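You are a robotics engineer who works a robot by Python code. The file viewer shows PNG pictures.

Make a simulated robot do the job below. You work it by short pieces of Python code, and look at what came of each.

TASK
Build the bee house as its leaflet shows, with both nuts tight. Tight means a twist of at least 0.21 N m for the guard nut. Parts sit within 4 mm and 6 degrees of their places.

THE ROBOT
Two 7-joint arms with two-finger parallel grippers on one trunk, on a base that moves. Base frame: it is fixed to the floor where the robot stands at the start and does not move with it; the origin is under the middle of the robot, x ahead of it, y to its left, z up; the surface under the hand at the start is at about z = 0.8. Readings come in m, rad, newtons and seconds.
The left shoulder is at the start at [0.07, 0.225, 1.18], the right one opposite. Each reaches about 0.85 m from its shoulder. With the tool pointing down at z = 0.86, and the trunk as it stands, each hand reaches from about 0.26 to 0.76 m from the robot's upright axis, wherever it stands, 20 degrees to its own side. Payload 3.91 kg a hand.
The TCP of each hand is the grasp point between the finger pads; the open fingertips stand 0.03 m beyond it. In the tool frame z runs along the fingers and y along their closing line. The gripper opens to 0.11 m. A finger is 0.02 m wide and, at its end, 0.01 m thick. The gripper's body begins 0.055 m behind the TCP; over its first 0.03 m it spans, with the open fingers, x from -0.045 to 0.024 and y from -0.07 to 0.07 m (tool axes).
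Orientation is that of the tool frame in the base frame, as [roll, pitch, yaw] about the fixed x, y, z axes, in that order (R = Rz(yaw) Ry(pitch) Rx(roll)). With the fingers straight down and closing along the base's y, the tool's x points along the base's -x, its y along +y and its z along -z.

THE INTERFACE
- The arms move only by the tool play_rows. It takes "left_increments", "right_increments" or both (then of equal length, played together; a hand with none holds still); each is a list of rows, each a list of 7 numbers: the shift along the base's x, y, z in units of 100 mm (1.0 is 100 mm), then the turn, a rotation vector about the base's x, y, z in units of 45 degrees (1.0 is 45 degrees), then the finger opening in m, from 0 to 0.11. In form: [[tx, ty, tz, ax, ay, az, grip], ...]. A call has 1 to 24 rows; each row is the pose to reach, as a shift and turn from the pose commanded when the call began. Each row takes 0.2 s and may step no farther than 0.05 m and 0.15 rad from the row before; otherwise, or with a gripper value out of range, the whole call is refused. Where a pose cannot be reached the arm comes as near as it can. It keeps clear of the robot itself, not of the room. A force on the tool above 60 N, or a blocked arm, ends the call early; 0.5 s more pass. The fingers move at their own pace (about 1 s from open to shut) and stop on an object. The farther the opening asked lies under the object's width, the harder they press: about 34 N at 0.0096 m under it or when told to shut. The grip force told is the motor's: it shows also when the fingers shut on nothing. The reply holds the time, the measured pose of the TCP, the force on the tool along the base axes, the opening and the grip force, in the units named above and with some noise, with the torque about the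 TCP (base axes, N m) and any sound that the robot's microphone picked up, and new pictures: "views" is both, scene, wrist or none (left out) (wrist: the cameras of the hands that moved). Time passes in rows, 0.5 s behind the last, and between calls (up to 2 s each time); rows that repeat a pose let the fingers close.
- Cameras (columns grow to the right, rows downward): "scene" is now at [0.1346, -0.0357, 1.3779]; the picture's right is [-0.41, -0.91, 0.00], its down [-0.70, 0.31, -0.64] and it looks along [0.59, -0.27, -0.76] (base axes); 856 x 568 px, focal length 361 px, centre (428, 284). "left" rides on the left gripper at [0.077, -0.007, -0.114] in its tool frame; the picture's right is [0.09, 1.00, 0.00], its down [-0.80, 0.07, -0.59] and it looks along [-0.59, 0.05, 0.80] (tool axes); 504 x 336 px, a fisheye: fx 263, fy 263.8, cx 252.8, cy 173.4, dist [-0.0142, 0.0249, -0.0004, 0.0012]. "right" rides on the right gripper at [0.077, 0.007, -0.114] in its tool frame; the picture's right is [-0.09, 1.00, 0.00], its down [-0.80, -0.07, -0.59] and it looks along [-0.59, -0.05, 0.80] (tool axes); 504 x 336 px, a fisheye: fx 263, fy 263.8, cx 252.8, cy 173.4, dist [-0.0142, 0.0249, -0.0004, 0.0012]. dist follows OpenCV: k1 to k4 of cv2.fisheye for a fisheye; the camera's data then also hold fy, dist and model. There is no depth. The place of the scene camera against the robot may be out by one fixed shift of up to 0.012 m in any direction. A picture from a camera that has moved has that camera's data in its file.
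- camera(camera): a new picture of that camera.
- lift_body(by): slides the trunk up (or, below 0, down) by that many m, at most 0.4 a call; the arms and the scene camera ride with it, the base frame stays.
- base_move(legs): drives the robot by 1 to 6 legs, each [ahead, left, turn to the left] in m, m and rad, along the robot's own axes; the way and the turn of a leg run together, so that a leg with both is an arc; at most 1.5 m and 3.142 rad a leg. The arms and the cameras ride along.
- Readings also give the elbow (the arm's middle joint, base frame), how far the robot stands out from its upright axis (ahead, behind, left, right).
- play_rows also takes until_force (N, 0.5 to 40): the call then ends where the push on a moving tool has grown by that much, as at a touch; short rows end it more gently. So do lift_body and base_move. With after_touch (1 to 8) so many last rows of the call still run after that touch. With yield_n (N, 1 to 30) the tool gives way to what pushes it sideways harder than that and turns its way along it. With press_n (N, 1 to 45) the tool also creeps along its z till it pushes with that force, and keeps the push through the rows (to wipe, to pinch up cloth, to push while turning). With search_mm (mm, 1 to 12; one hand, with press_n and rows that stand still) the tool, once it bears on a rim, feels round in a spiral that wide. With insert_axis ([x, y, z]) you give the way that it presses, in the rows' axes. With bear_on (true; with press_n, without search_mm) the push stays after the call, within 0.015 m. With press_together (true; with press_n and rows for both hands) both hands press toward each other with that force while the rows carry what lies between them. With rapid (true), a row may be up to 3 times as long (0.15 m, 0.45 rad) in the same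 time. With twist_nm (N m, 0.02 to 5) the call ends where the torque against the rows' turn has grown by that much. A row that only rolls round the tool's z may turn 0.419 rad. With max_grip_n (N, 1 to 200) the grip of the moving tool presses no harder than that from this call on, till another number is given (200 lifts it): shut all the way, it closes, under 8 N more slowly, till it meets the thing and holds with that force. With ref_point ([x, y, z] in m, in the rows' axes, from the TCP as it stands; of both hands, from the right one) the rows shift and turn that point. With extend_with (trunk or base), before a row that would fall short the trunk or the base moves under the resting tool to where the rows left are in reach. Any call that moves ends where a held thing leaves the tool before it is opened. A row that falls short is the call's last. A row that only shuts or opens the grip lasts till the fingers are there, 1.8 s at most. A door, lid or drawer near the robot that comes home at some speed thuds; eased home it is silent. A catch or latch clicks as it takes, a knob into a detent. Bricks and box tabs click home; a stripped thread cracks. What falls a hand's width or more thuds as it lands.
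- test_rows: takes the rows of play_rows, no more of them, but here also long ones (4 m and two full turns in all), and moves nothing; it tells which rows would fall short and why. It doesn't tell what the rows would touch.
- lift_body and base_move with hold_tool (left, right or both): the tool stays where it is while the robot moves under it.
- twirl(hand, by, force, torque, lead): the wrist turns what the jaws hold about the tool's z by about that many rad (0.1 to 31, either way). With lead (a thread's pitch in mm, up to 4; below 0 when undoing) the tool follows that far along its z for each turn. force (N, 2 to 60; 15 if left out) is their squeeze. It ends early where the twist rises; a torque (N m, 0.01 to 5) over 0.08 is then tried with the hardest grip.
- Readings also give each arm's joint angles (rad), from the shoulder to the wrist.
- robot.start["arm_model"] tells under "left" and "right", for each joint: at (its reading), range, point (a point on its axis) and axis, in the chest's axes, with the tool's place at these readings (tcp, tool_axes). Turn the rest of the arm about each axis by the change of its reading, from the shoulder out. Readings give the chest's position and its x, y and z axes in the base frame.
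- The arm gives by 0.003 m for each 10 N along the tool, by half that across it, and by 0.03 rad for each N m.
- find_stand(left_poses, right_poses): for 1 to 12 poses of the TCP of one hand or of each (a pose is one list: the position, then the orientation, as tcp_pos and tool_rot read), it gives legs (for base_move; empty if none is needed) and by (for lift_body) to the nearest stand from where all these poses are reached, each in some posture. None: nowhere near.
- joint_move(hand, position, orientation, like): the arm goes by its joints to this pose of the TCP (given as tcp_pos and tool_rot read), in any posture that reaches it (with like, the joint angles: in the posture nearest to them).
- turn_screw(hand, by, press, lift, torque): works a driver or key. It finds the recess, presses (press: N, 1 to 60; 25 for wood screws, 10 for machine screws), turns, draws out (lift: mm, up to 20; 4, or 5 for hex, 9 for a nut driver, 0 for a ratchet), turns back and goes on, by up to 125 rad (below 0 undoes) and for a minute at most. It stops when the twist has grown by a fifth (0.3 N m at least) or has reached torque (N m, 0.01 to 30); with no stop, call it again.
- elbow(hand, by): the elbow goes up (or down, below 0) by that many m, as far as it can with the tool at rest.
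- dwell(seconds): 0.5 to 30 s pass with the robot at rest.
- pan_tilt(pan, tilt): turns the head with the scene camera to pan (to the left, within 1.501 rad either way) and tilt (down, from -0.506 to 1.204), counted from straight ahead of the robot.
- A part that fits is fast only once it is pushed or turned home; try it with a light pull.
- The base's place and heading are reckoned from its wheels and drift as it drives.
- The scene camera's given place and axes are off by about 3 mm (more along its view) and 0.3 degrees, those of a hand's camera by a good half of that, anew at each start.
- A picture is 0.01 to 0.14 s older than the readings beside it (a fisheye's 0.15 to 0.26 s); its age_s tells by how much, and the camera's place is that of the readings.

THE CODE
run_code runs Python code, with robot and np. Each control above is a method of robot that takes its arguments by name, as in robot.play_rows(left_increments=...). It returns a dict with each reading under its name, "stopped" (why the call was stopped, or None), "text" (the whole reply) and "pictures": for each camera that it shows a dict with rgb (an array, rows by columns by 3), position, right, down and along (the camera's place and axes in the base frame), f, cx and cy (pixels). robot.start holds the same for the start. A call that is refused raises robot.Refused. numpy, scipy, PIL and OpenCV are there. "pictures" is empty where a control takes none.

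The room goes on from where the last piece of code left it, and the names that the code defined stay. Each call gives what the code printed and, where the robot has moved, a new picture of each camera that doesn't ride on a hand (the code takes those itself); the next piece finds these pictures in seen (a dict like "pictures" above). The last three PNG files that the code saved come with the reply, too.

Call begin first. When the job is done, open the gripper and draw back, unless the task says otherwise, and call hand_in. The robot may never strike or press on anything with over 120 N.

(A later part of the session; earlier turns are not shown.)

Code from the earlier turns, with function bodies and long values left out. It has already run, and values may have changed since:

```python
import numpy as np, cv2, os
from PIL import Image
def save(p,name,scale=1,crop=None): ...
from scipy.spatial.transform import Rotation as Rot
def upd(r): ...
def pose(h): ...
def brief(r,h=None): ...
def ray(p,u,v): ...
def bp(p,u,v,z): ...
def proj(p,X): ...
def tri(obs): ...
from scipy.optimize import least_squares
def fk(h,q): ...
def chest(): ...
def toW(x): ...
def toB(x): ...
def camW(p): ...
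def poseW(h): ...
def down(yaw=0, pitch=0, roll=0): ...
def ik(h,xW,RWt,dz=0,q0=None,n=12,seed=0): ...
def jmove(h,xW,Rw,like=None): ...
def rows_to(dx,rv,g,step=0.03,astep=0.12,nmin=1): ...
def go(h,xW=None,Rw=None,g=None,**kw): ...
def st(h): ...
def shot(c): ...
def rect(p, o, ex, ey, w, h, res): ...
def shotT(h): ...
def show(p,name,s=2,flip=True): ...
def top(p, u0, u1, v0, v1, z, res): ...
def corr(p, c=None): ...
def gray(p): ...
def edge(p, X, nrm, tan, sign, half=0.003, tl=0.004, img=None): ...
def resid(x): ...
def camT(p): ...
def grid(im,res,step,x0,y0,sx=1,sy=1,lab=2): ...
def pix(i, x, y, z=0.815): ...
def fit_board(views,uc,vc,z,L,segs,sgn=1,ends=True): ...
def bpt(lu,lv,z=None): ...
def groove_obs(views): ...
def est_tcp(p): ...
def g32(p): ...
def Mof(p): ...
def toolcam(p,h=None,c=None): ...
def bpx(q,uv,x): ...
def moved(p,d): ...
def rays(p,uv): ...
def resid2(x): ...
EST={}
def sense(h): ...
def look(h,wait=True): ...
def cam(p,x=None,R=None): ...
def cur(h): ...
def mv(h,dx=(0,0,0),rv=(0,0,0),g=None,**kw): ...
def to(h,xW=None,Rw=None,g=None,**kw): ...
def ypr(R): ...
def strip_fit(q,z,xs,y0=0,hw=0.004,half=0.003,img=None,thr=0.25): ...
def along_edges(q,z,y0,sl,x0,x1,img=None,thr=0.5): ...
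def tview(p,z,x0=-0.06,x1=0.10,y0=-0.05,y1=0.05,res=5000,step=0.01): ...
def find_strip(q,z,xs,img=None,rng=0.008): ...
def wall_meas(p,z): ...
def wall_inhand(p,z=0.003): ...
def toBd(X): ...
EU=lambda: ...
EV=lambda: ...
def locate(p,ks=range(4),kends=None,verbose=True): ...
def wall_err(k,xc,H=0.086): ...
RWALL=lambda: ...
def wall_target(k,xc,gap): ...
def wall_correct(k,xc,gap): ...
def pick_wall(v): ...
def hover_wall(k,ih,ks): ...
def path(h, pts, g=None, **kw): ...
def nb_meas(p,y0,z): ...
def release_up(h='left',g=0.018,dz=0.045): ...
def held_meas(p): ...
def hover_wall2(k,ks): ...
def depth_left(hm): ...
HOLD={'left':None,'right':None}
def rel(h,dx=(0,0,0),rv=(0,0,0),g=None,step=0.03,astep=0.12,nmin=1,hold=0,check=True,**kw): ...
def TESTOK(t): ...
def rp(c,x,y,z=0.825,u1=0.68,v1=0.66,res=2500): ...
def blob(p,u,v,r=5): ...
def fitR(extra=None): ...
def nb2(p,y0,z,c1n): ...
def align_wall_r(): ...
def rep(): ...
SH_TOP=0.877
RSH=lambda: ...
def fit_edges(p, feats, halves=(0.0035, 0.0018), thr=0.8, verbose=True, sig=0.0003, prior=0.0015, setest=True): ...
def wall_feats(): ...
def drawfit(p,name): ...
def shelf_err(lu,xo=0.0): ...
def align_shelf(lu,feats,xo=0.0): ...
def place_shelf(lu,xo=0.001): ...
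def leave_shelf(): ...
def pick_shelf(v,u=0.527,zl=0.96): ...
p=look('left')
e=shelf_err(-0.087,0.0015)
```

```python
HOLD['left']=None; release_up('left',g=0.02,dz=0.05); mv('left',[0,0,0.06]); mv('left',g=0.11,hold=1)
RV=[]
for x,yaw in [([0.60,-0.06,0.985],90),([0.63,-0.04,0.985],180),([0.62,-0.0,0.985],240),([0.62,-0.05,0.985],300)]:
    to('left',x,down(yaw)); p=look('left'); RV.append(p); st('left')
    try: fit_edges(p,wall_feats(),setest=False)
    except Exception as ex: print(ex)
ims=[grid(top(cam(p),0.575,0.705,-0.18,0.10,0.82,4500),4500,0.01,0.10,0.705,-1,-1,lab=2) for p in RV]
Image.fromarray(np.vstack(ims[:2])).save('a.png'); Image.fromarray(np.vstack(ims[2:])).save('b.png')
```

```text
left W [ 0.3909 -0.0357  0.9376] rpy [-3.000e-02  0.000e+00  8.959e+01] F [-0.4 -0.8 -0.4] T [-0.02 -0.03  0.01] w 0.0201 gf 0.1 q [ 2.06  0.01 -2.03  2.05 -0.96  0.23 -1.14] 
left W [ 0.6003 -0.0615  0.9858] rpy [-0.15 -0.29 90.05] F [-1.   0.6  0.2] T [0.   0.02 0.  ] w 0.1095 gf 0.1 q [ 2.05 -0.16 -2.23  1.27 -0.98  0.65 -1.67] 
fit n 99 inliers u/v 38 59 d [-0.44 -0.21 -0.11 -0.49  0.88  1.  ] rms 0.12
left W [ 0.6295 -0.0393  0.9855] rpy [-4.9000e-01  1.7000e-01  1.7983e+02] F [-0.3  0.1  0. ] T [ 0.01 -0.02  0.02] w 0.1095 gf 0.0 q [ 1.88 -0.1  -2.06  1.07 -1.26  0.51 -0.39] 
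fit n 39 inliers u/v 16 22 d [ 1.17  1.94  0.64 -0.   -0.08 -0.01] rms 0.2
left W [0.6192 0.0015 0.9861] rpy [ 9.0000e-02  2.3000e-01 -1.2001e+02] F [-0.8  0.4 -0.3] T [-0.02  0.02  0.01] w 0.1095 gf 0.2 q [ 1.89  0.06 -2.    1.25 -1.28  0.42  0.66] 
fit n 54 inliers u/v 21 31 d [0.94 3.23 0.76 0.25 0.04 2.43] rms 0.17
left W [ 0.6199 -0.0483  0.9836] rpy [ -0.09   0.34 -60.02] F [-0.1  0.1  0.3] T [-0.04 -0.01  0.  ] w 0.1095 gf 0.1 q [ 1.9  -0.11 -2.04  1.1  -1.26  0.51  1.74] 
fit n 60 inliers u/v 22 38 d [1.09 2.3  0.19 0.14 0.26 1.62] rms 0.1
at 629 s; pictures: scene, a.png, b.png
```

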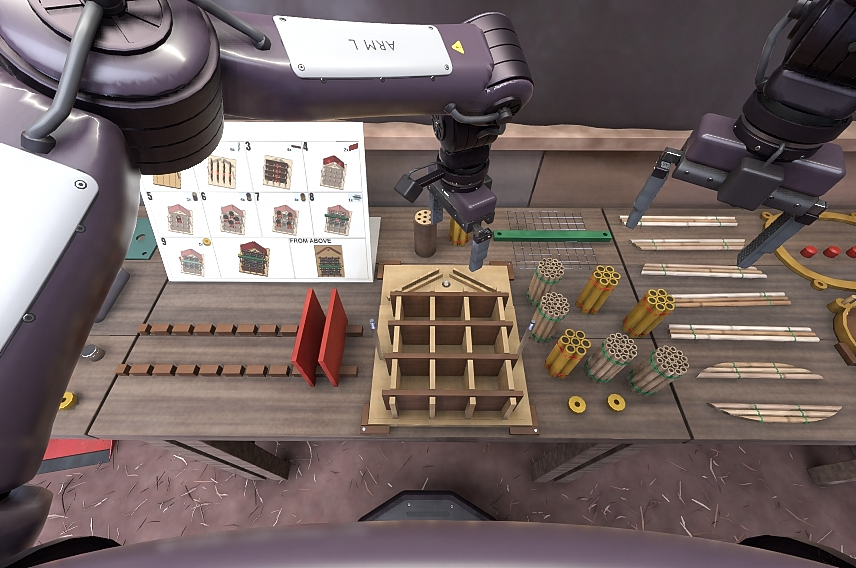

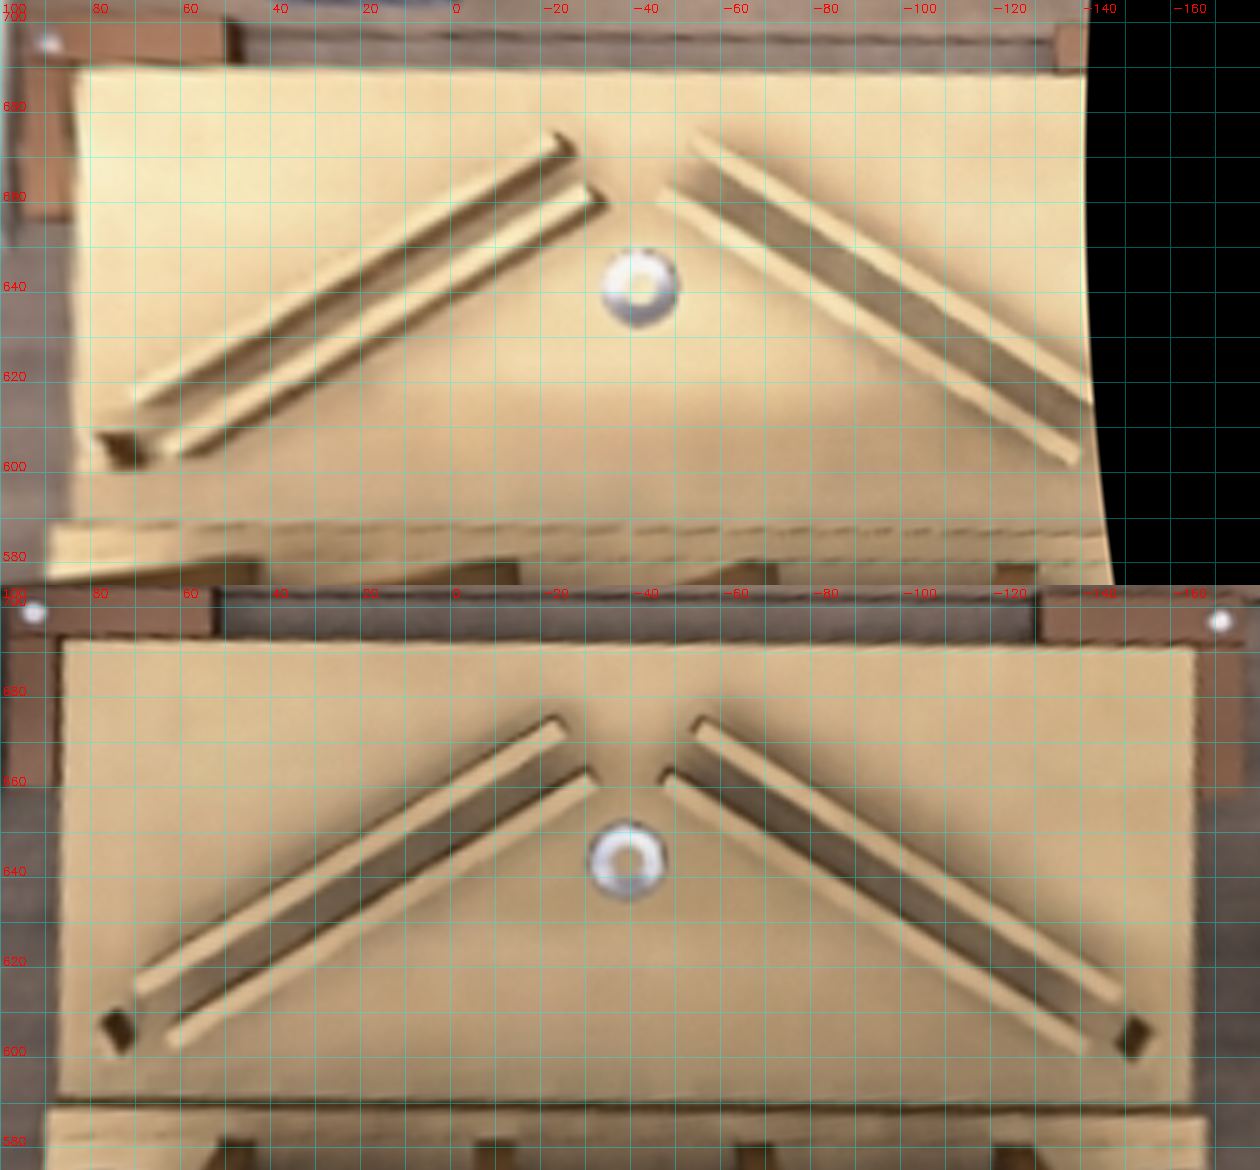

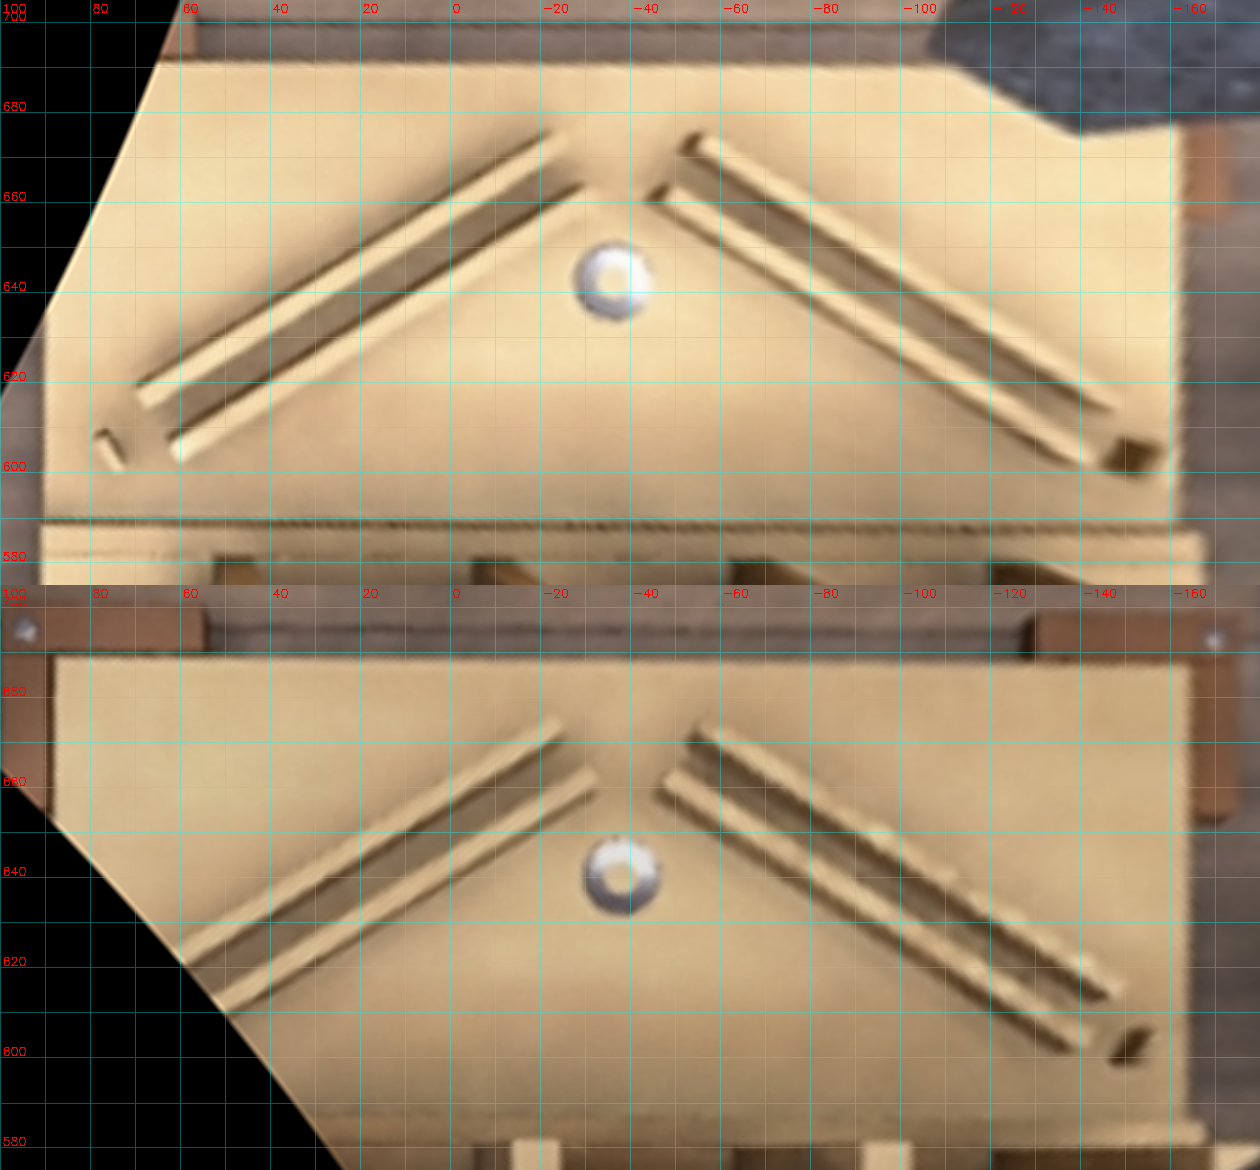

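```python
def roof_frame(side,par):
    lu,lv,ang,z,gap,w,L=par
    c=bpt(lu,side*lv,z); d=EU()*np.sin(ang)-side*EV()*np.cos(ang); nn=np.array([-d[1],d[0],0]); return c,d,nn
def roof_feats(par,sides=(1,-1)):
    lu,lv,ang,z,gap,w,L=par; F=[]
    for side in sides:
        c,d,nn=roof_frame(side,par)
        for rs in [1,-1]:
            for s_ in np.arange(-0.045,0.046,0.01):
                F.append((c+d*s_+nn*rs*gap/2,-nn*rs,d,-1,0.004)); F.append((c+d*s_+nn*rs*(gap/2+w),nn*rs,d,-1,0.004))
            for es in [1,-1]:
                for o in [-0.0006,0.0006]: F.append((c+d*es*L/2+nn*(rs*(gap+w)/2+o),d*es,nn,-1,0.0007))
    return F
RPAR=np.array([0.1605,0.0585,np.radians(31.9),0.8205,0.0091,0.0048,0.110])
for it in range(2):
    F=roof_feats(RPAR); ob=[]
    for i,p in enumerate(RV):
        c=cam(p); g=gray(p)
        for j,(X,nr,tn,sg,tl) in enumerate(F):
            e=edge(c,X,nr,tn,sg,half=0.0018,tl=tl,img=g)
            if e and e[1]>0.7 and e[2].max()>130: ob.append((i,j,ray(c,*proj(c,e[0])[0]),c['position']))
    J=np.array([o[1] for o in ob]); D=np.array([o[2] for o in ob]); O=np.array([o[3] for o in ob])
    def f(par):
        F=roof_feats(par); X=np.array([a[0] for a in F])[J]; N=np.array([a[1] for a in F])[J]
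        Y=O+D*((par[3]-O[:,2])/D[:,2])[:,None]; return ((Y-X)*N).sum(1)/0.0003
    s_=least_squares(f,RPAR,loss='cauchy',x_scale=0.001); RPAR=s_.x; print(len(ob),np.round(RPAR,4),np.degrees(RPAR[2]),np.median(np.abs(s_.fun))*0.3)
to('left',[0.55,0.08,1.02],down(200)); to('left',[0.495,0.153,1.0],down(179.4),g=0.11); look('left'); to('left',[0.495,0.153,0.975],down(179.4)); st('left')
p=look('left'); z=p['xe'][2]-0.912; q=toolcam(p)
def redimg(p): 
    a=np.asarray(p['rgb']).astype(float); return a[...,0]
f=find_strip(q,z,np.arange(-0.04,0.06,0.008),img=redimg(p)); print(p['xe'],f); print(along_edges(q,z,f[0],f[1],-0.08,0.08,thr=1.0,img=redimg(p)))
Image.fromarray(tview(p,z,y0=-0.07,y1=0.05,x0=-0.08)).save('a.png')
```

```text
334 [0.1612 0.0583 0.5581 0.8226 0.0091 0.0045 0.1097] 31.97720720388159 0.23469443522357275
353 [0.1612 0.0582 0.5585 0.8226 0.009  0.0045 0.1097] 32.000711659625566 0.25993481135801483
left W [0.4958 0.1526 0.9748] rpy [-2.0000e-02  1.1000e-01  1.7903e+02] F [-0.4 -0.2  0.6] T [-0.   -0.06  0.  ] w 0.1095 gf 0.0 q [ 2.17  0.62 -2.22  2.08 -1.1   0.28 -0.22] 
[0.49523543 0.15247561 0.97469622] (np.float64(-0.002750303030303031), np.float64(-0.008484848484848467), np.float64(0.007279999999999988), 10, np.float64(2.424621182533014e-05))
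[(np.float64(-77.7), np.float64(-1.4)), (np.float64(-73.2), np.float64(-1.8)), (np.float64(-66.1), np.float64(3.1)), (np.float64(64.1), np.float64(-4.3)), (np.float64(68.2), np.float64(-1.4))]
at 636 s; pictures: scene, a.png
```

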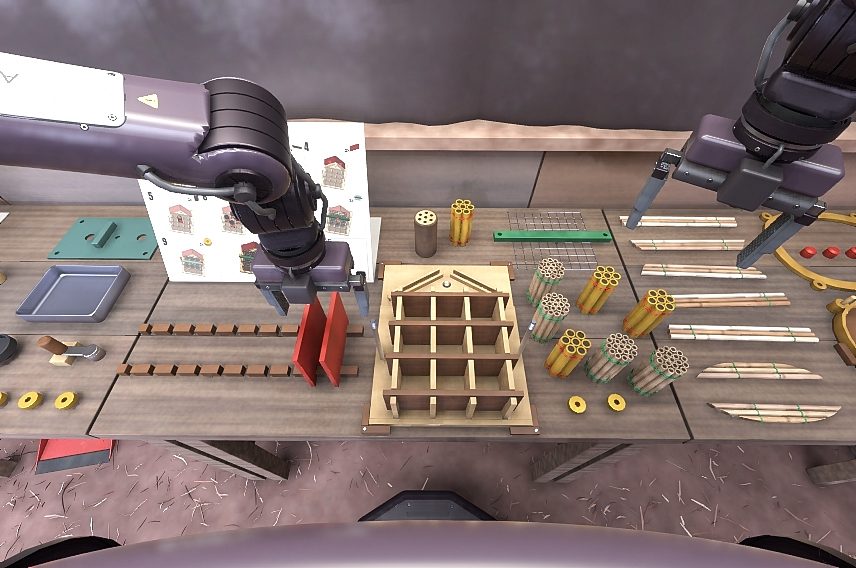

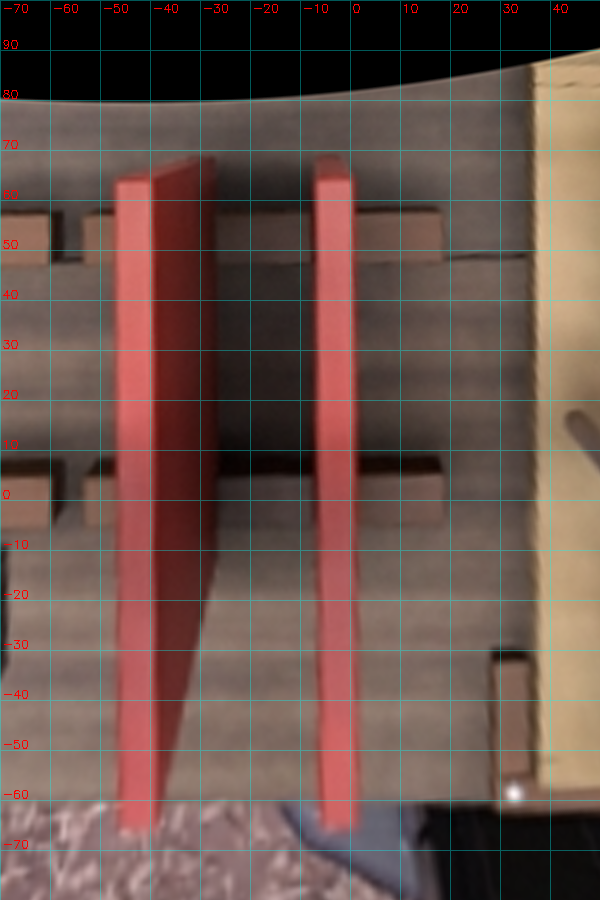

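```python
RF_TOP=0.912
def pick_roof(v=None):
    h='left'
    if v is not None:
        to(h,[0.495,v,1.0],down(179.4),g=0.06); look(h); to(h,[0.495,v,0.975],down(179.4))
    for it in range(3):
        p=look(h); z=p['xe'][2]-RF_TOP; q=toolcam(p); f=find_strip(q,z,np.arange(0.012,0.06,0.005),img=redimg(p))
        ed=[e for e in along_edges(q,z,f[0],f[1],0.055,0.075,thr=0.8,img=redimg(p)) if e[1]<0]; xe=min(ed,key=lambda e:e[1])[0]/1000; print(np.round(f,4),xe)
        if it and abs(f[0])<0.0007 and abs(f[1])<0.008: break
        mv(h,p['Re'].apply([xe-0.065,f[0]*0.8,0]),[0,0,-f[1]*0.5],g=0.024,hold=4,step=0.01)
    r=mv(h,[0,0,-(z+0.012)],step=0.01,until_force=4); assert not r['stopped'],r['stopped']
    zp=look(h)['xe'][2]
    r=mv(h,g=0.0,hold=5); st(h); HOLD[h]=r['left_grip_width']; assert 0.005<HOLD[h]<0.01
    r=mv(h,[0,0,0.03],step=0.005,until_force=8); assert not r['stopped']
    p=look(h); zt=zp-RF_TOP; q=toolcam(p); f=strip_fit(q,zt,np.arange(0.03,0.06,0.004),img=redimg(p)); ed=along_edges(q,zt,0,0,0.055,0.078,thr=0.8,img=redimg(p)); print('in hand',f,ed,zt)
    xe=min(ed,key=lambda e:e[1])[0]/1000
    x=cur(h)[0]; to(h,[x[0],x[1],1.02],step=0.02); to(h,[0.54,0.15,1.06],step=0.02); st(h)
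    return dict(xc=xe-0.065,H=zt+0.110,zp=zp)
def roof_R(side):
    c,d,nn=roof_frame(side,RPAR); return Rot.from_matrix(np.stack([d,np.cross([0,0,-1],d),[0,0,-1]],1))
def roof_err(side,rh):
    x,R=EST['left']; c,d,nn=roof_frame(side,RPAR); b=x+R.apply([rh['xc'],0,rh['H']])-c
    return np.array([b@d,b@nn,b[2]]),(R*roof_R(side).inv()).as_rotvec()
def align_roof(side,rh,feats,s_aim=0.0008):
    c,d,nn=roof_frame(side,RPAR)
    for it in range(6):
        p=look('left'); fit_edges(p,feats,halves=(0.003,0.0016),thr=0.6); e,rv=roof_err(side,rh); print(np.round(np.r_[e,rv]*1000,2))
        if it==5 or (e[2]<0.006 and abs(e[0]-s_aim)<0.0005 and abs(e[1])<0.0004 and abs(rv[2])<0.005): break
        r_=np.array([-rv[0]*0.4 if abs(rv[0])>0.006 else 0,-rv[1]*0.4 if abs(rv[1])>0.006 else 0,-rv[2]*0.6 if abs(rv[2])>0.003 else 0])
        dd=-(d*(e[0]-s_aim)+nn*e[1])*0.8-np.cross(r_,[0,0,-rh['H']]); dd[2]=-(e[2]-0.004)
        mv('left',dd,r_,hold=1,step=0.006)
    return p
rh=pick_roof(); print(rh)
c,d,nn=roof_frame(1,RPAR); t=c+[0,0,rh['H']]
to('left',[t[0],t[1],1.05],roof_R(1),step=0.02,astep=0.08); look('left'); r=to('left',t+[0,0,0.02],roof_R(1),step=0.012,until_force=3); st('left'); assert not r['stopped']
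p=look('left'); fit_edges(p,wall_feats()+roof_feats(RPAR),halves=(0.003,0.0016),thr=0.6); print(np.round(np.r_[roof_err(1,rh)]*1000,2)); drawfit(p,'a.png')
```

```text
[-2.7e-03 -8.3e-03  7.4e-03  1.0e+01  0.0e+00] 0.0638
[-3.0e-04 -1.4e-03  7.4e-03  1.0e+01  0.0e+00] 0.0644
left W [0.4935 0.1562 0.8992] rpy [-1.5000e-01  1.1000e-01  1.7954e+02] F [-0.2 -0.8  0.2] T [-0.02 -0.02 -0.05] w 0.0072 gf 33.8 q [ 1.95  0.61 -2.24  2.01 -1.04  0.09 -0.26] 
in hand (np.float64(2.857142857142848e-05), np.float64(-0.0017857142857142809), np.float64(0.007199999999999988), 8, np.float64(3.133915852640039e-05)) [(np.float64(65.5), np.float64(-5.6)), (np.float64(68.9), np.float64(-0.9))] -0.01190579126287894
left W [0.5408 0.1502 1.0604] rpy [-1.5000e-01  1.1000e-01  1.7948e+02] F [ 0.1 -0.3 -0.4] T [0.   0.   0.04] w 0.0072 gf 33.8 q [ 2.24  0.59 -2.08  1.88 -1.3   0.47 -0.37] 
{'xc': np.float64(0.0005000000000000004), 'H': np.float64(0.09809420873712106), 'zp': np.float64(0.9000942087371211)}
left W [0.6386 0.0185 0.9415] rpy [ 9.0000e-02 -6.0000e-02  1.2173e+02] F [-0.5  0.4 -0.4] T [-0.04 -0.01 -0.01] w 0.0072 gf 34.1 q [ 1.92  0.01 -2.26  1.24 -1.01  0.55 -1.32] 
fit n 118 inliers u/v 59 59 d [ 0.65  0.64  0.31  0.98  1.79 -0.74] rms 0.16
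[ 1.04  0.38 20.58 -1.68  2.2   3.37]
at 658 s; pictures: scene, a.png
```

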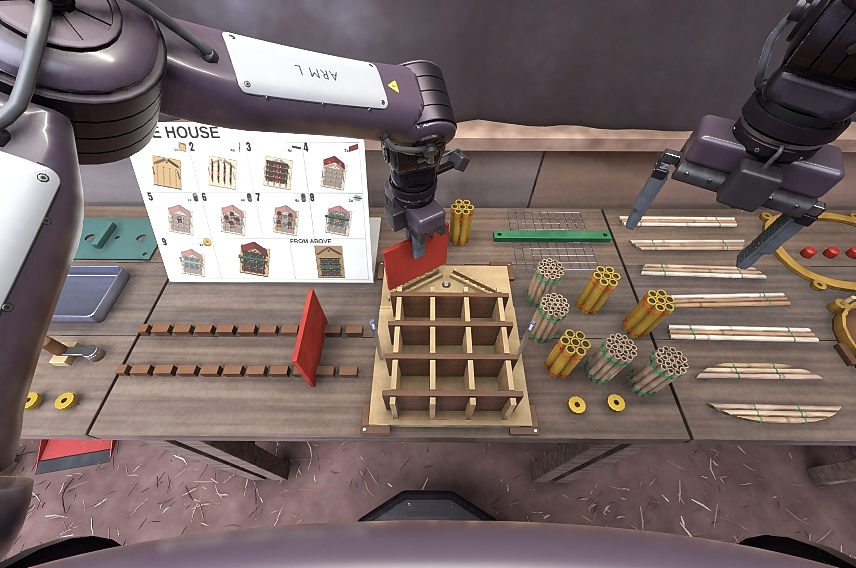

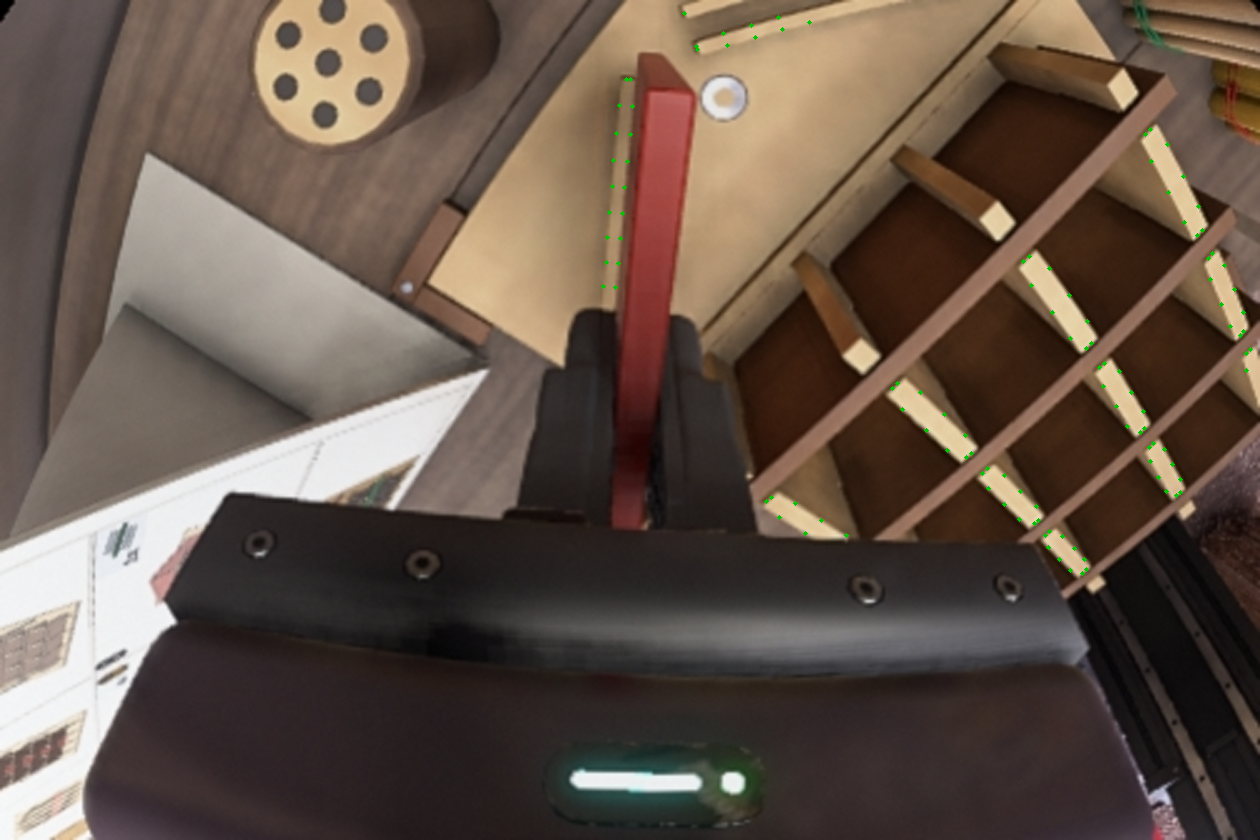

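```python
RFE=wall_feats()+roof_feats(RPAR)
p=align_roof(1,rh,RFE)
r=mv('left',[0,0,-0.02],step=0.001,until_force=4); st('left')
p=look('left'); fit_edges(p,RFE,halves=(0.003,0.0016),thr=0.6); print(np.round(np.r_[roof_err(1,rh)]*1000,2),'above pick',p['xe'][2]-rh['zp']); drawfit(p,'a.png'); save(shot('scene'),'b.png',5,(350,200,550,340))
```

```text
fit n 117 inliers u/v 58 59 d [ 0.13  0.7   0.07  1.02  1.33 -0.62] rms 0.17
[ 1.02  0.35 20.71 -1.67  1.8   3.44]
fit n 90 inliers u/v 43 46 d [-0.36  0.49  0.38 -0.11 -0.32  0.51] rms 0.17
[ 0.06  0.28  4.84  1.37 -1.82 -3.17]
fit n 85 inliers u/v 39 44 d [0.41 0.65 0.16 0.27 0.05 1.22] rms 0.17
[ 0.22  0.55  4.    0.27 -2.21 -2.32]
fit n 87 inliers u/v 40 45 d [0.13 0.47 0.14 0.36 0.3  1.29] rms 0.17
[ 0.19  0.07  4.06  0.36 -2.02 -2.06]
fit n 85 inliers u/v 38 45 d [0.11 0.29 0.22 0.51 0.28 1.2 ] rms 0.16
[ 0.18  0.08  4.08  0.52 -2.01 -2.31]
fit n 91 inliers u/v 41 48 d [ 0.58 -0.63  0.21  0.06 -0.03 -1.47] rms 0.19
[ 1.75 -0.31  3.98  0.84 -1.15 -3.98]
left W [0.6395 0.0165 0.9078] rpy [-9.0000e-02  1.1000e-01  1.2133e+02] F [-1.   0.7 -0.2] T [ 0.03 -0.03  0.01] w 0.0072 gf 34.1 q [ 1.83  0.01 -2.22  1.19 -1.04  0.46 -1.37] STOP: stopped in row 19 (left hand): the force on the tool changed by as much as was asked; the commanded pose now lies on the row's line, as far along as the tool got
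fit n 75 inliers u/v 34 40 d [ 0.11  1.05  0.22 -0.   -0.48 -0.7 ] rms 0.16
[  1.81   0.19 -12.67   0.56  -2.17  -3.57] above pick 0.007981923189661067
at 670 s; pictures: scene, a.png, b.png
```

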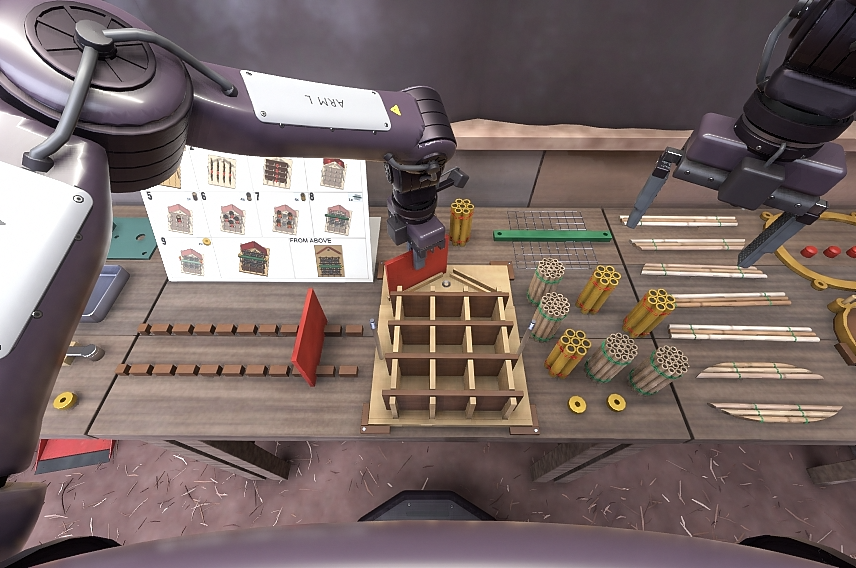

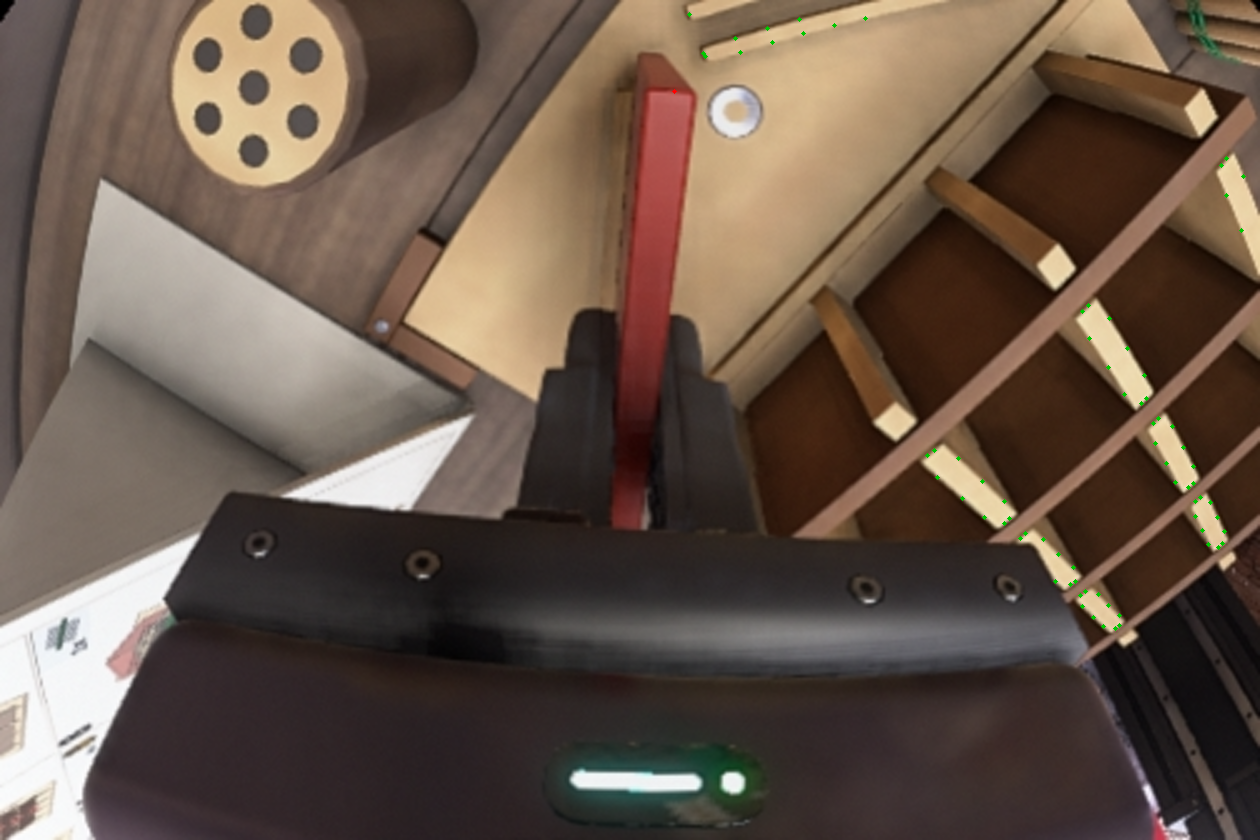

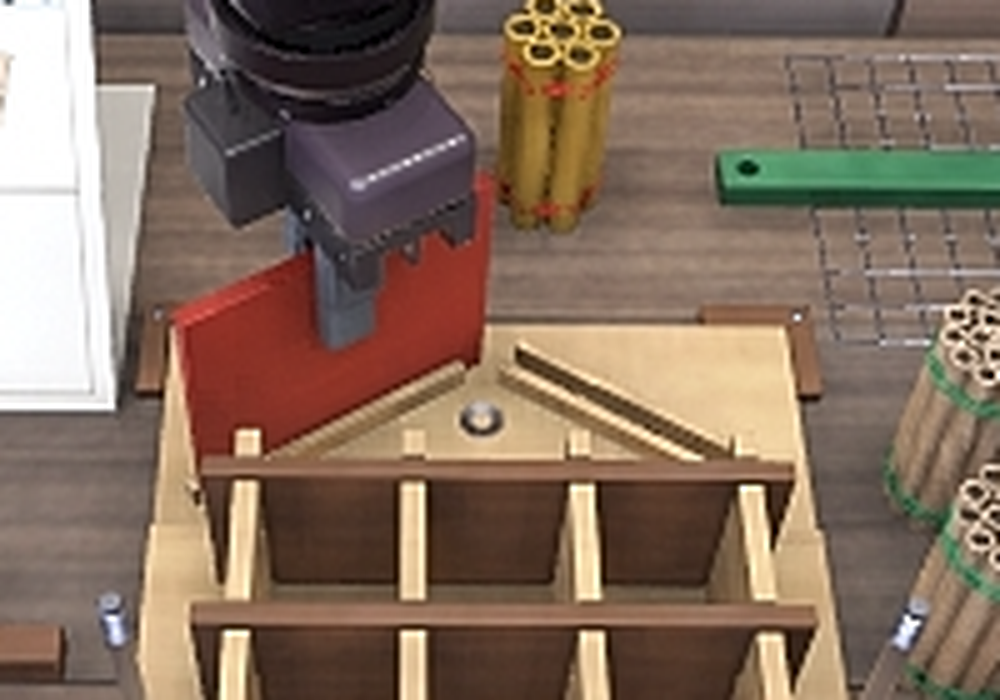

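```python
c,d,nn=roof_frame(1,RPAR)
r=mv('left',-d*0.003,step=0.0004,until_force=3); st('left')
p=look('left'); fit_edges(p,RFE,halves=(0.003,0.0016),thr=0.6); print(np.round(np.r_[roof_err(1,rh)]*1000,2))
HOLD['left']=None; release_up('left',g=0.02,dz=0.06)
p=look('left'); fit_edges(p,RFE,halves=(0.003,0.0016),thr=0.6)
q=toolcam(p); z=p['xe'][2]-0.920; f=find_strip(q,z,np.arange(0.015,0.06,0.005),img=redimg(p),rng=0.002); ed=along_edges(q,z,f[0],f[1],0.055,0.078,thr=1.5,img=redimg(p)); print(f,ed)
b=p['xe']+p['Re'].apply([ed[0][0]/1000-0.065,f[0],z])-c; print('roof centre offset',b@d,b@nn); show(p,'a.png',2,False)
```

```text
left W [0.6377 0.02   0.9082] rpy [-2.6000e-01  1.1000e-01  1.2139e+02] F [ 0.9 -1.7  0.1] T [-0.09 -0.1   0.06] w 0.0072 gf 33.9 q [ 1.83  0.02 -2.22  1.21 -1.04  0.45 -1.36] 
fit n 74 inliers u/v 32 38 d [ 0.13 -0.07  0.48 -0.1   0.92 -0.4 ] rms 0.16
[ -0.54   0.09 -11.96  -1.64  -6.38  -3.04]
left W [0.6365 0.0209 0.9689] rpy [ -0.15   0.23 121.39] F [-0.9  0.  -0.2] T [ 0.03 -0.03 -0.01] w 0.0202 gf 0.1 q [ 1.94  0.05 -2.17  1.25 -1.12  0.52 -1.38] 
fit n 122 inliers u/v 51 63 d [ 0.19  0.49 -0.06  0.03  0.32  0.97] rms 0.18
(np.float64(0.0009125000000000016), np.float64(-0.004642857142857131), np.float64(0.008642857142857127), 7, np.float64(2.6486423168198657e-05)) [(np.float64(66.3), np.float64(-4.2)), (np.float64(70.6), np.float64(1.6))]
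roof centre offset -0.0009614241628064949 -0.000760075010559209
at 677 s; pictures: scene, a.png
```

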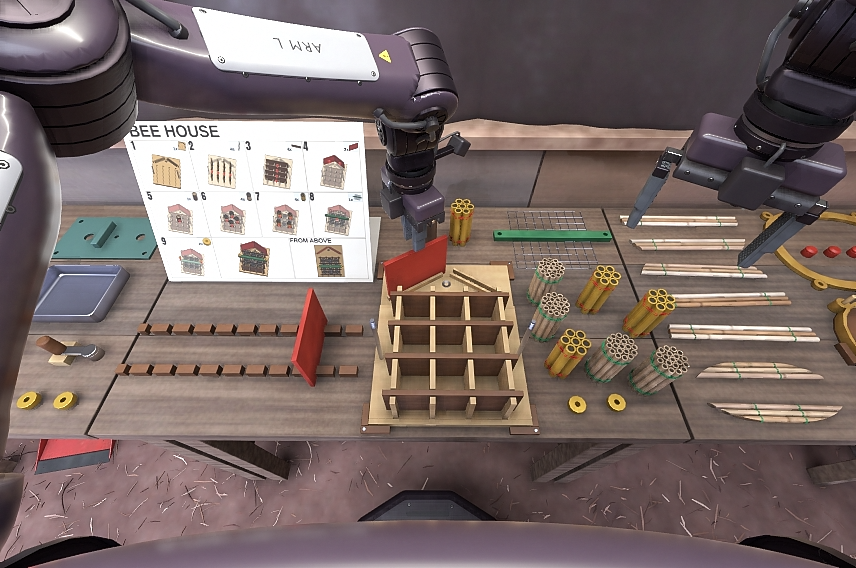

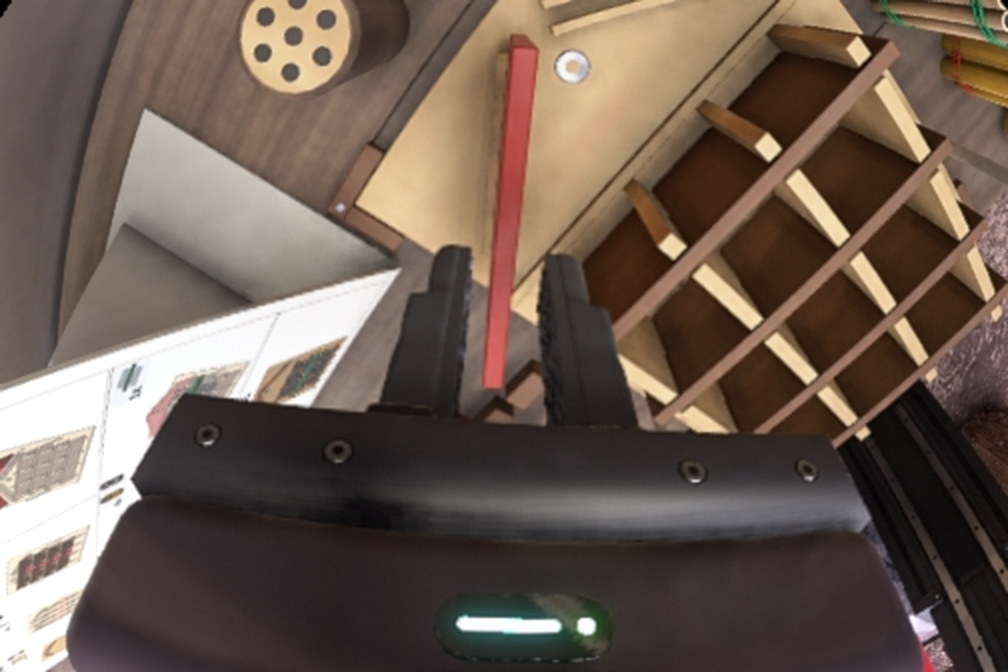

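```python
mv('left',[0,0,0.04]); to('left',[0.56,0.12,1.02],down(160))
rh=pick_roof(0.1955); print(rh)
c,d,nn=roof_frame(-1,RPAR); t=c+[0,0,rh['H']]; print(ypr(roof_R(-1)))
to('left',[0.60,-0.03,1.05],down(210),step=0.02,astep=0.08); to('left',[t[0],t[1],1.045],roof_R(-1),step=0.02,astep=0.08); look('left')
p=look('left'); fit_edges(p,RFE,halves=(0.0035,0.0016),thr=0.6); print(np.round(np.r_[roof_err(-1,rh)]*1000,2)); drawfit(p,'a.png'); st('left')
```

```text
[-4.00e-04  1.59e-02  8.20e-03  1.00e+01  3.00e-04] 0.06509999999999999
[ 6.e-04 -4.e-03  8.e-03  1.e+01  4.e-04] 0.06409999999999999
left W [0.4965 0.1959 0.8996] rpy [ 9.0000e-02 -1.1000e-01  1.7897e+02] F [-0.6 -1.5  0.1] T [-0.06 -0.02  0.04] w 0.0072 gf 33.7 q [ 1.93  0.76 -2.22  2.02 -1.11  0.07 -0.4 ] 
in hand (np.float64(5.416666666666659e-05), np.float64(-0.0020833333333333294), np.float64(0.007024999999999988), 8, np.float64(2.700308624336604e-05)) [(np.float64(63.5), np.float64(-5.2)), (np.float64(64.9), np.float64(-1.2)), (np.float64(67.2), np.float64(-1.0)), (np.float64(73.2), np.float64(-1.0))] -0.01199202295906987
left W [0.5392 0.1506 1.0597] rpy [-9.0000e-02 -1.1000e-01  1.7885e+02] F [ 0.3  0.3 -0.1] T [-0.   -0.03  0.03] w 0.0072 gf 33.7 q [ 2.24  0.59 -2.08  1.88 -1.31  0.48 -0.38] 
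{'xc': np.float64(-0.0015000000000000013), 'H': np.float64(0.09800797704093013), 'zp': np.float64(0.9000079770409302)}
[  -0.      0.   -122.46]
Traceback (most recent call last):
  File "code68", line 5, in <module>
    to('left',[0.60,-0.03,1.05],down(210),step=0.02,astep=0.08); to('left',[t[0],t[1],1.045],roof_R(-1),step=0.02,astep=0.08); look('left')
                                                                 ~~^^^^^^^^^^^^^^^^^^^^^^^^^^^^^^^^^^^^^^^^^^^^^^^^^^^^^^^^^^
  File "code20", line 31, in to
    return mv(h,np.zeros(3) if xW is None else np.array(xW,float)-x,np.zeros(3) if Rw is None else (Rw*R.inv()).as_rotvec(),g,**kw)
  File "code20", line 25, in mv
    x,R=cur(h); r=rel(h,dx,rv,g,**kw); x=x+np.array(dx); R=Rot.from_rotvec(rv)*R; xm,Rm=poseW(h)
                  ~~~^^^^^^^^^^^^^^^^
  File "code35", line 8, in rel
    if 'short' in t['text'] and not TESTOK(t): raise RuntimeError('test_rows: '+t['text'])
                                               ^^^^^^^^^^^^^^^^^^^^^^^^^^^^^^^^^^^^^^^^^^^
RuntimeError: test_rows: left hand would fall short: row 7 (row 7: the arm would meet the robot's body; short by 0.011 m and 0.07 rad; no clear posture reaches the last pose from here; it does with the base 0.1 m ahead and 0.0 to the left; it does with the tool turned by [-0.017, -0.262, 0.0] rad about the base axes; with extend_with the robot looks for a place from which the rows are in reach)
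at 698 s; pictures: scene
```

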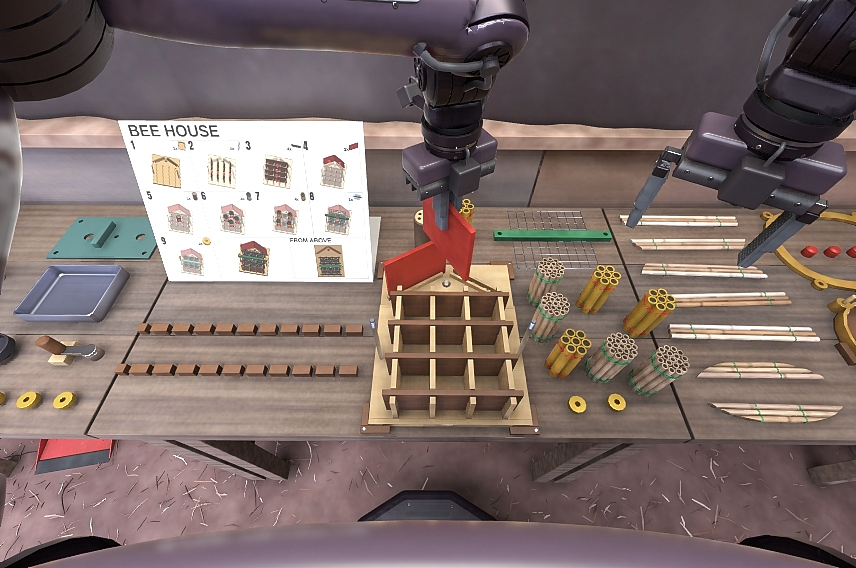

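```python
to('left',[0.57,-0.03,1.05],down(210),step=0.02)
r=upd(robot.base_move(legs=[[0.07,0,0]])); EST['left']=None; EST['right']=None; print(r['stopped'],r['robot x, y, heading'],r['stands out']); look('left'); st('left')
to('left',[t[0],t[1],1.045],roof_R(-1),step=0.02,astep=0.08); look('left')
p=look('left'); fit_edges(p,RFE,halves=(0.0035,0.0016),thr=0.6); print(np.round(np.r_[roof_err(-1,rh)]*1000,2)); drawfit(p,'a.png'); st('left')
```

```text
None [0.2024, -0.2415, -0.3] [0.582, 0.265, 0.289, 0.538]
left W [ 0.6388 -0.0265  1.0495] rpy [ 9.0000e-02  6.0000e-02 -1.4992e+02] F [ 0.8 -0.2  0. ] T [ 0.03 -0.02  0.  ] w 0.0072 gf 33.8 q [ 2.11  0.05 -1.99  1.46 -1.24  0.58  0.35] 
fit n 150 inliers u/v 67 77 d [ 1.22  1.31  0.75  0.53 -1.42  2.31] rms 0.17
[-2.0000e-02  6.7000e-01  1.2523e+02  3.6000e-01 -1.0600e+00 -3.3400e+00]
left W [ 0.6368 -0.097   1.0455] rpy [ 3.0000e-02  0.0000e+00 -1.2282e+02] F [-0.1 -0.3 -1.1] T [-0.02  0.02 -0.03] w 0.0072 gf 34.0 q [ 2.1  -0.18 -2.01  1.25 -1.22  0.65  0.86]
at 704 s; pictures: scene, a.png
```

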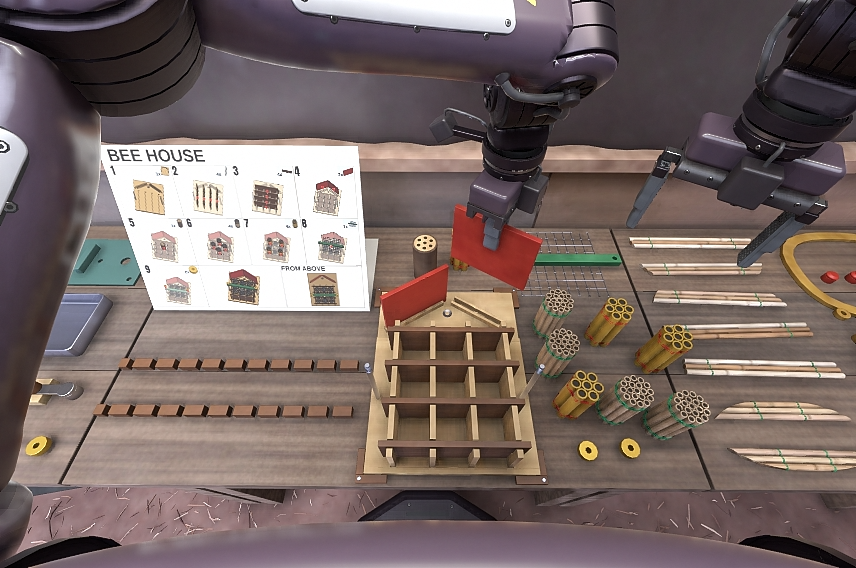

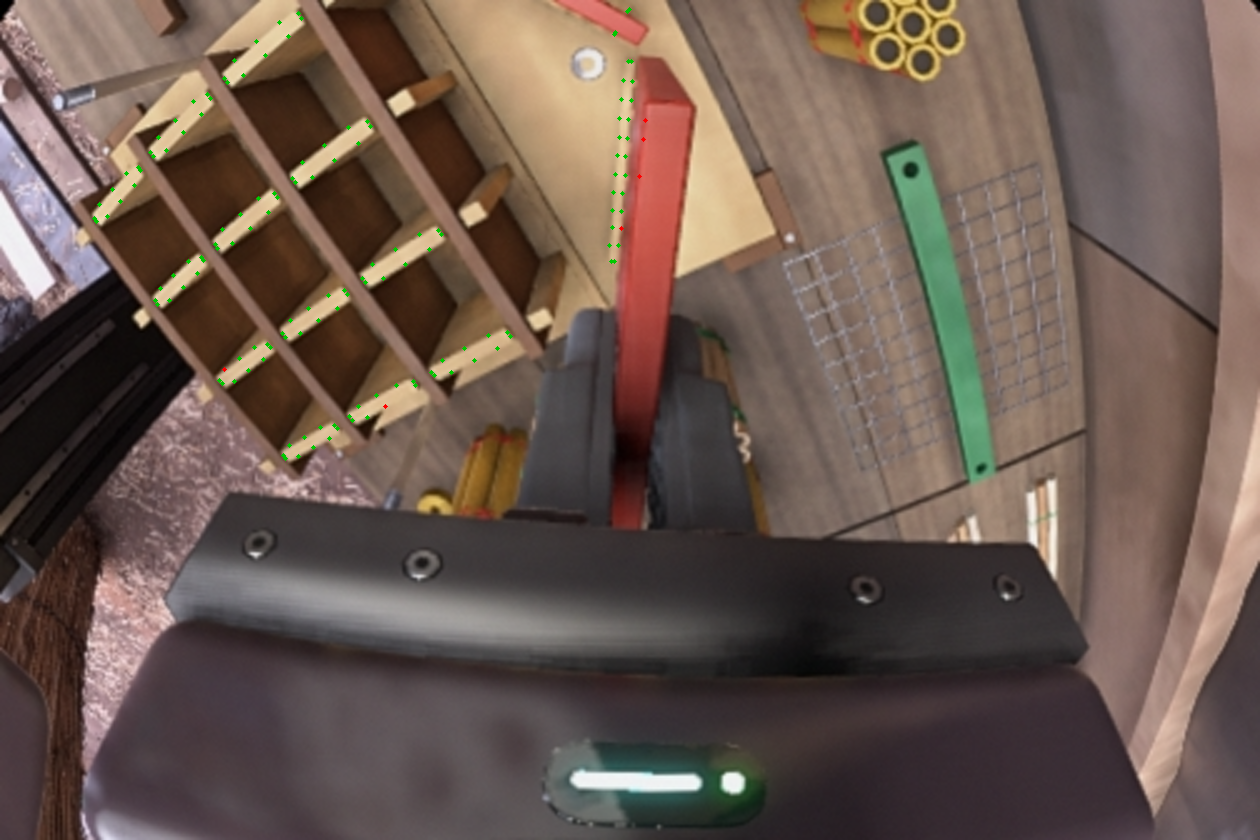

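```python
r=mv('left',-d*0.002+np.array([0,0,-0.108]),step=0.008,until_force=3); st('left'); assert not r['stopped']
p=align_roof(-1,rh,RFE,s_aim=0.0002)
r=mv('left',[0,0,-0.02],step=0.001,until_force=4); st('left')
p=look('left'); fit_edges(p,RFE,halves=(0.003,0.0016),thr=0.6); print(np.round(np.r_[roof_err(-1,rh)]*1000,2),'above pick',p['xe'][2]-rh['zp']); drawfit(p,'a.png'); save(shot('scene'),'b.png',5,(350,230,550,370))
```

```text
left W [ 0.6351 -0.1011  0.9377] rpy [ 3.0000e-02  1.1000e-01 -1.2282e+02] F [ 0.1 -0.3 -0.4] T [ 0.03 -0.03 -0.01] w 0.0072 gf 33.7 q [ 1.88 -0.21 -2.09  1.23 -1.11  0.47  0.9 ] 
fit n 101 inliers u/v 45 46 d [ 0.51  2.47  0.52  0.27 -1.72  1.38] rms 0.18
[-3.3   1.1  17.18 -0.25 -1.44 -3.15]
fit n 84 inliers u/v 41 42 d [ 0.4   0.67  0.68  0.29 -3.26  1.2 ] rms 0.2
[ 0.17  0.18  4.71 -0.16 -1.96 -3.63]
left W [ 0.639  -0.0984  0.9072] rpy [-9.0000e-02  0.0000e+00 -1.2282e+02] F [ 0.6  0.4 -0.2] T [-0.01  0.04  0.  ] w 0.0072 gf 34.3 q [ 1.81 -0.22 -2.12  1.19 -1.08  0.43  0.88] STOP: stopped in row 20 (left hand): the force on the tool changed by as much as was asked; the commanded pose now lies on the row's line, as far along as the tool got
fit n 69 inliers u/v 33 36 d [ 0.62  1.22  0.83  0.09 -2.54  0.91] rms 0.15
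[ -0.17  -0.9  -12.63  -0.18  -0.19  -3.46] above pick 0.00802092959251377
at 716 s; pictures: scene, a.png, b.png
```

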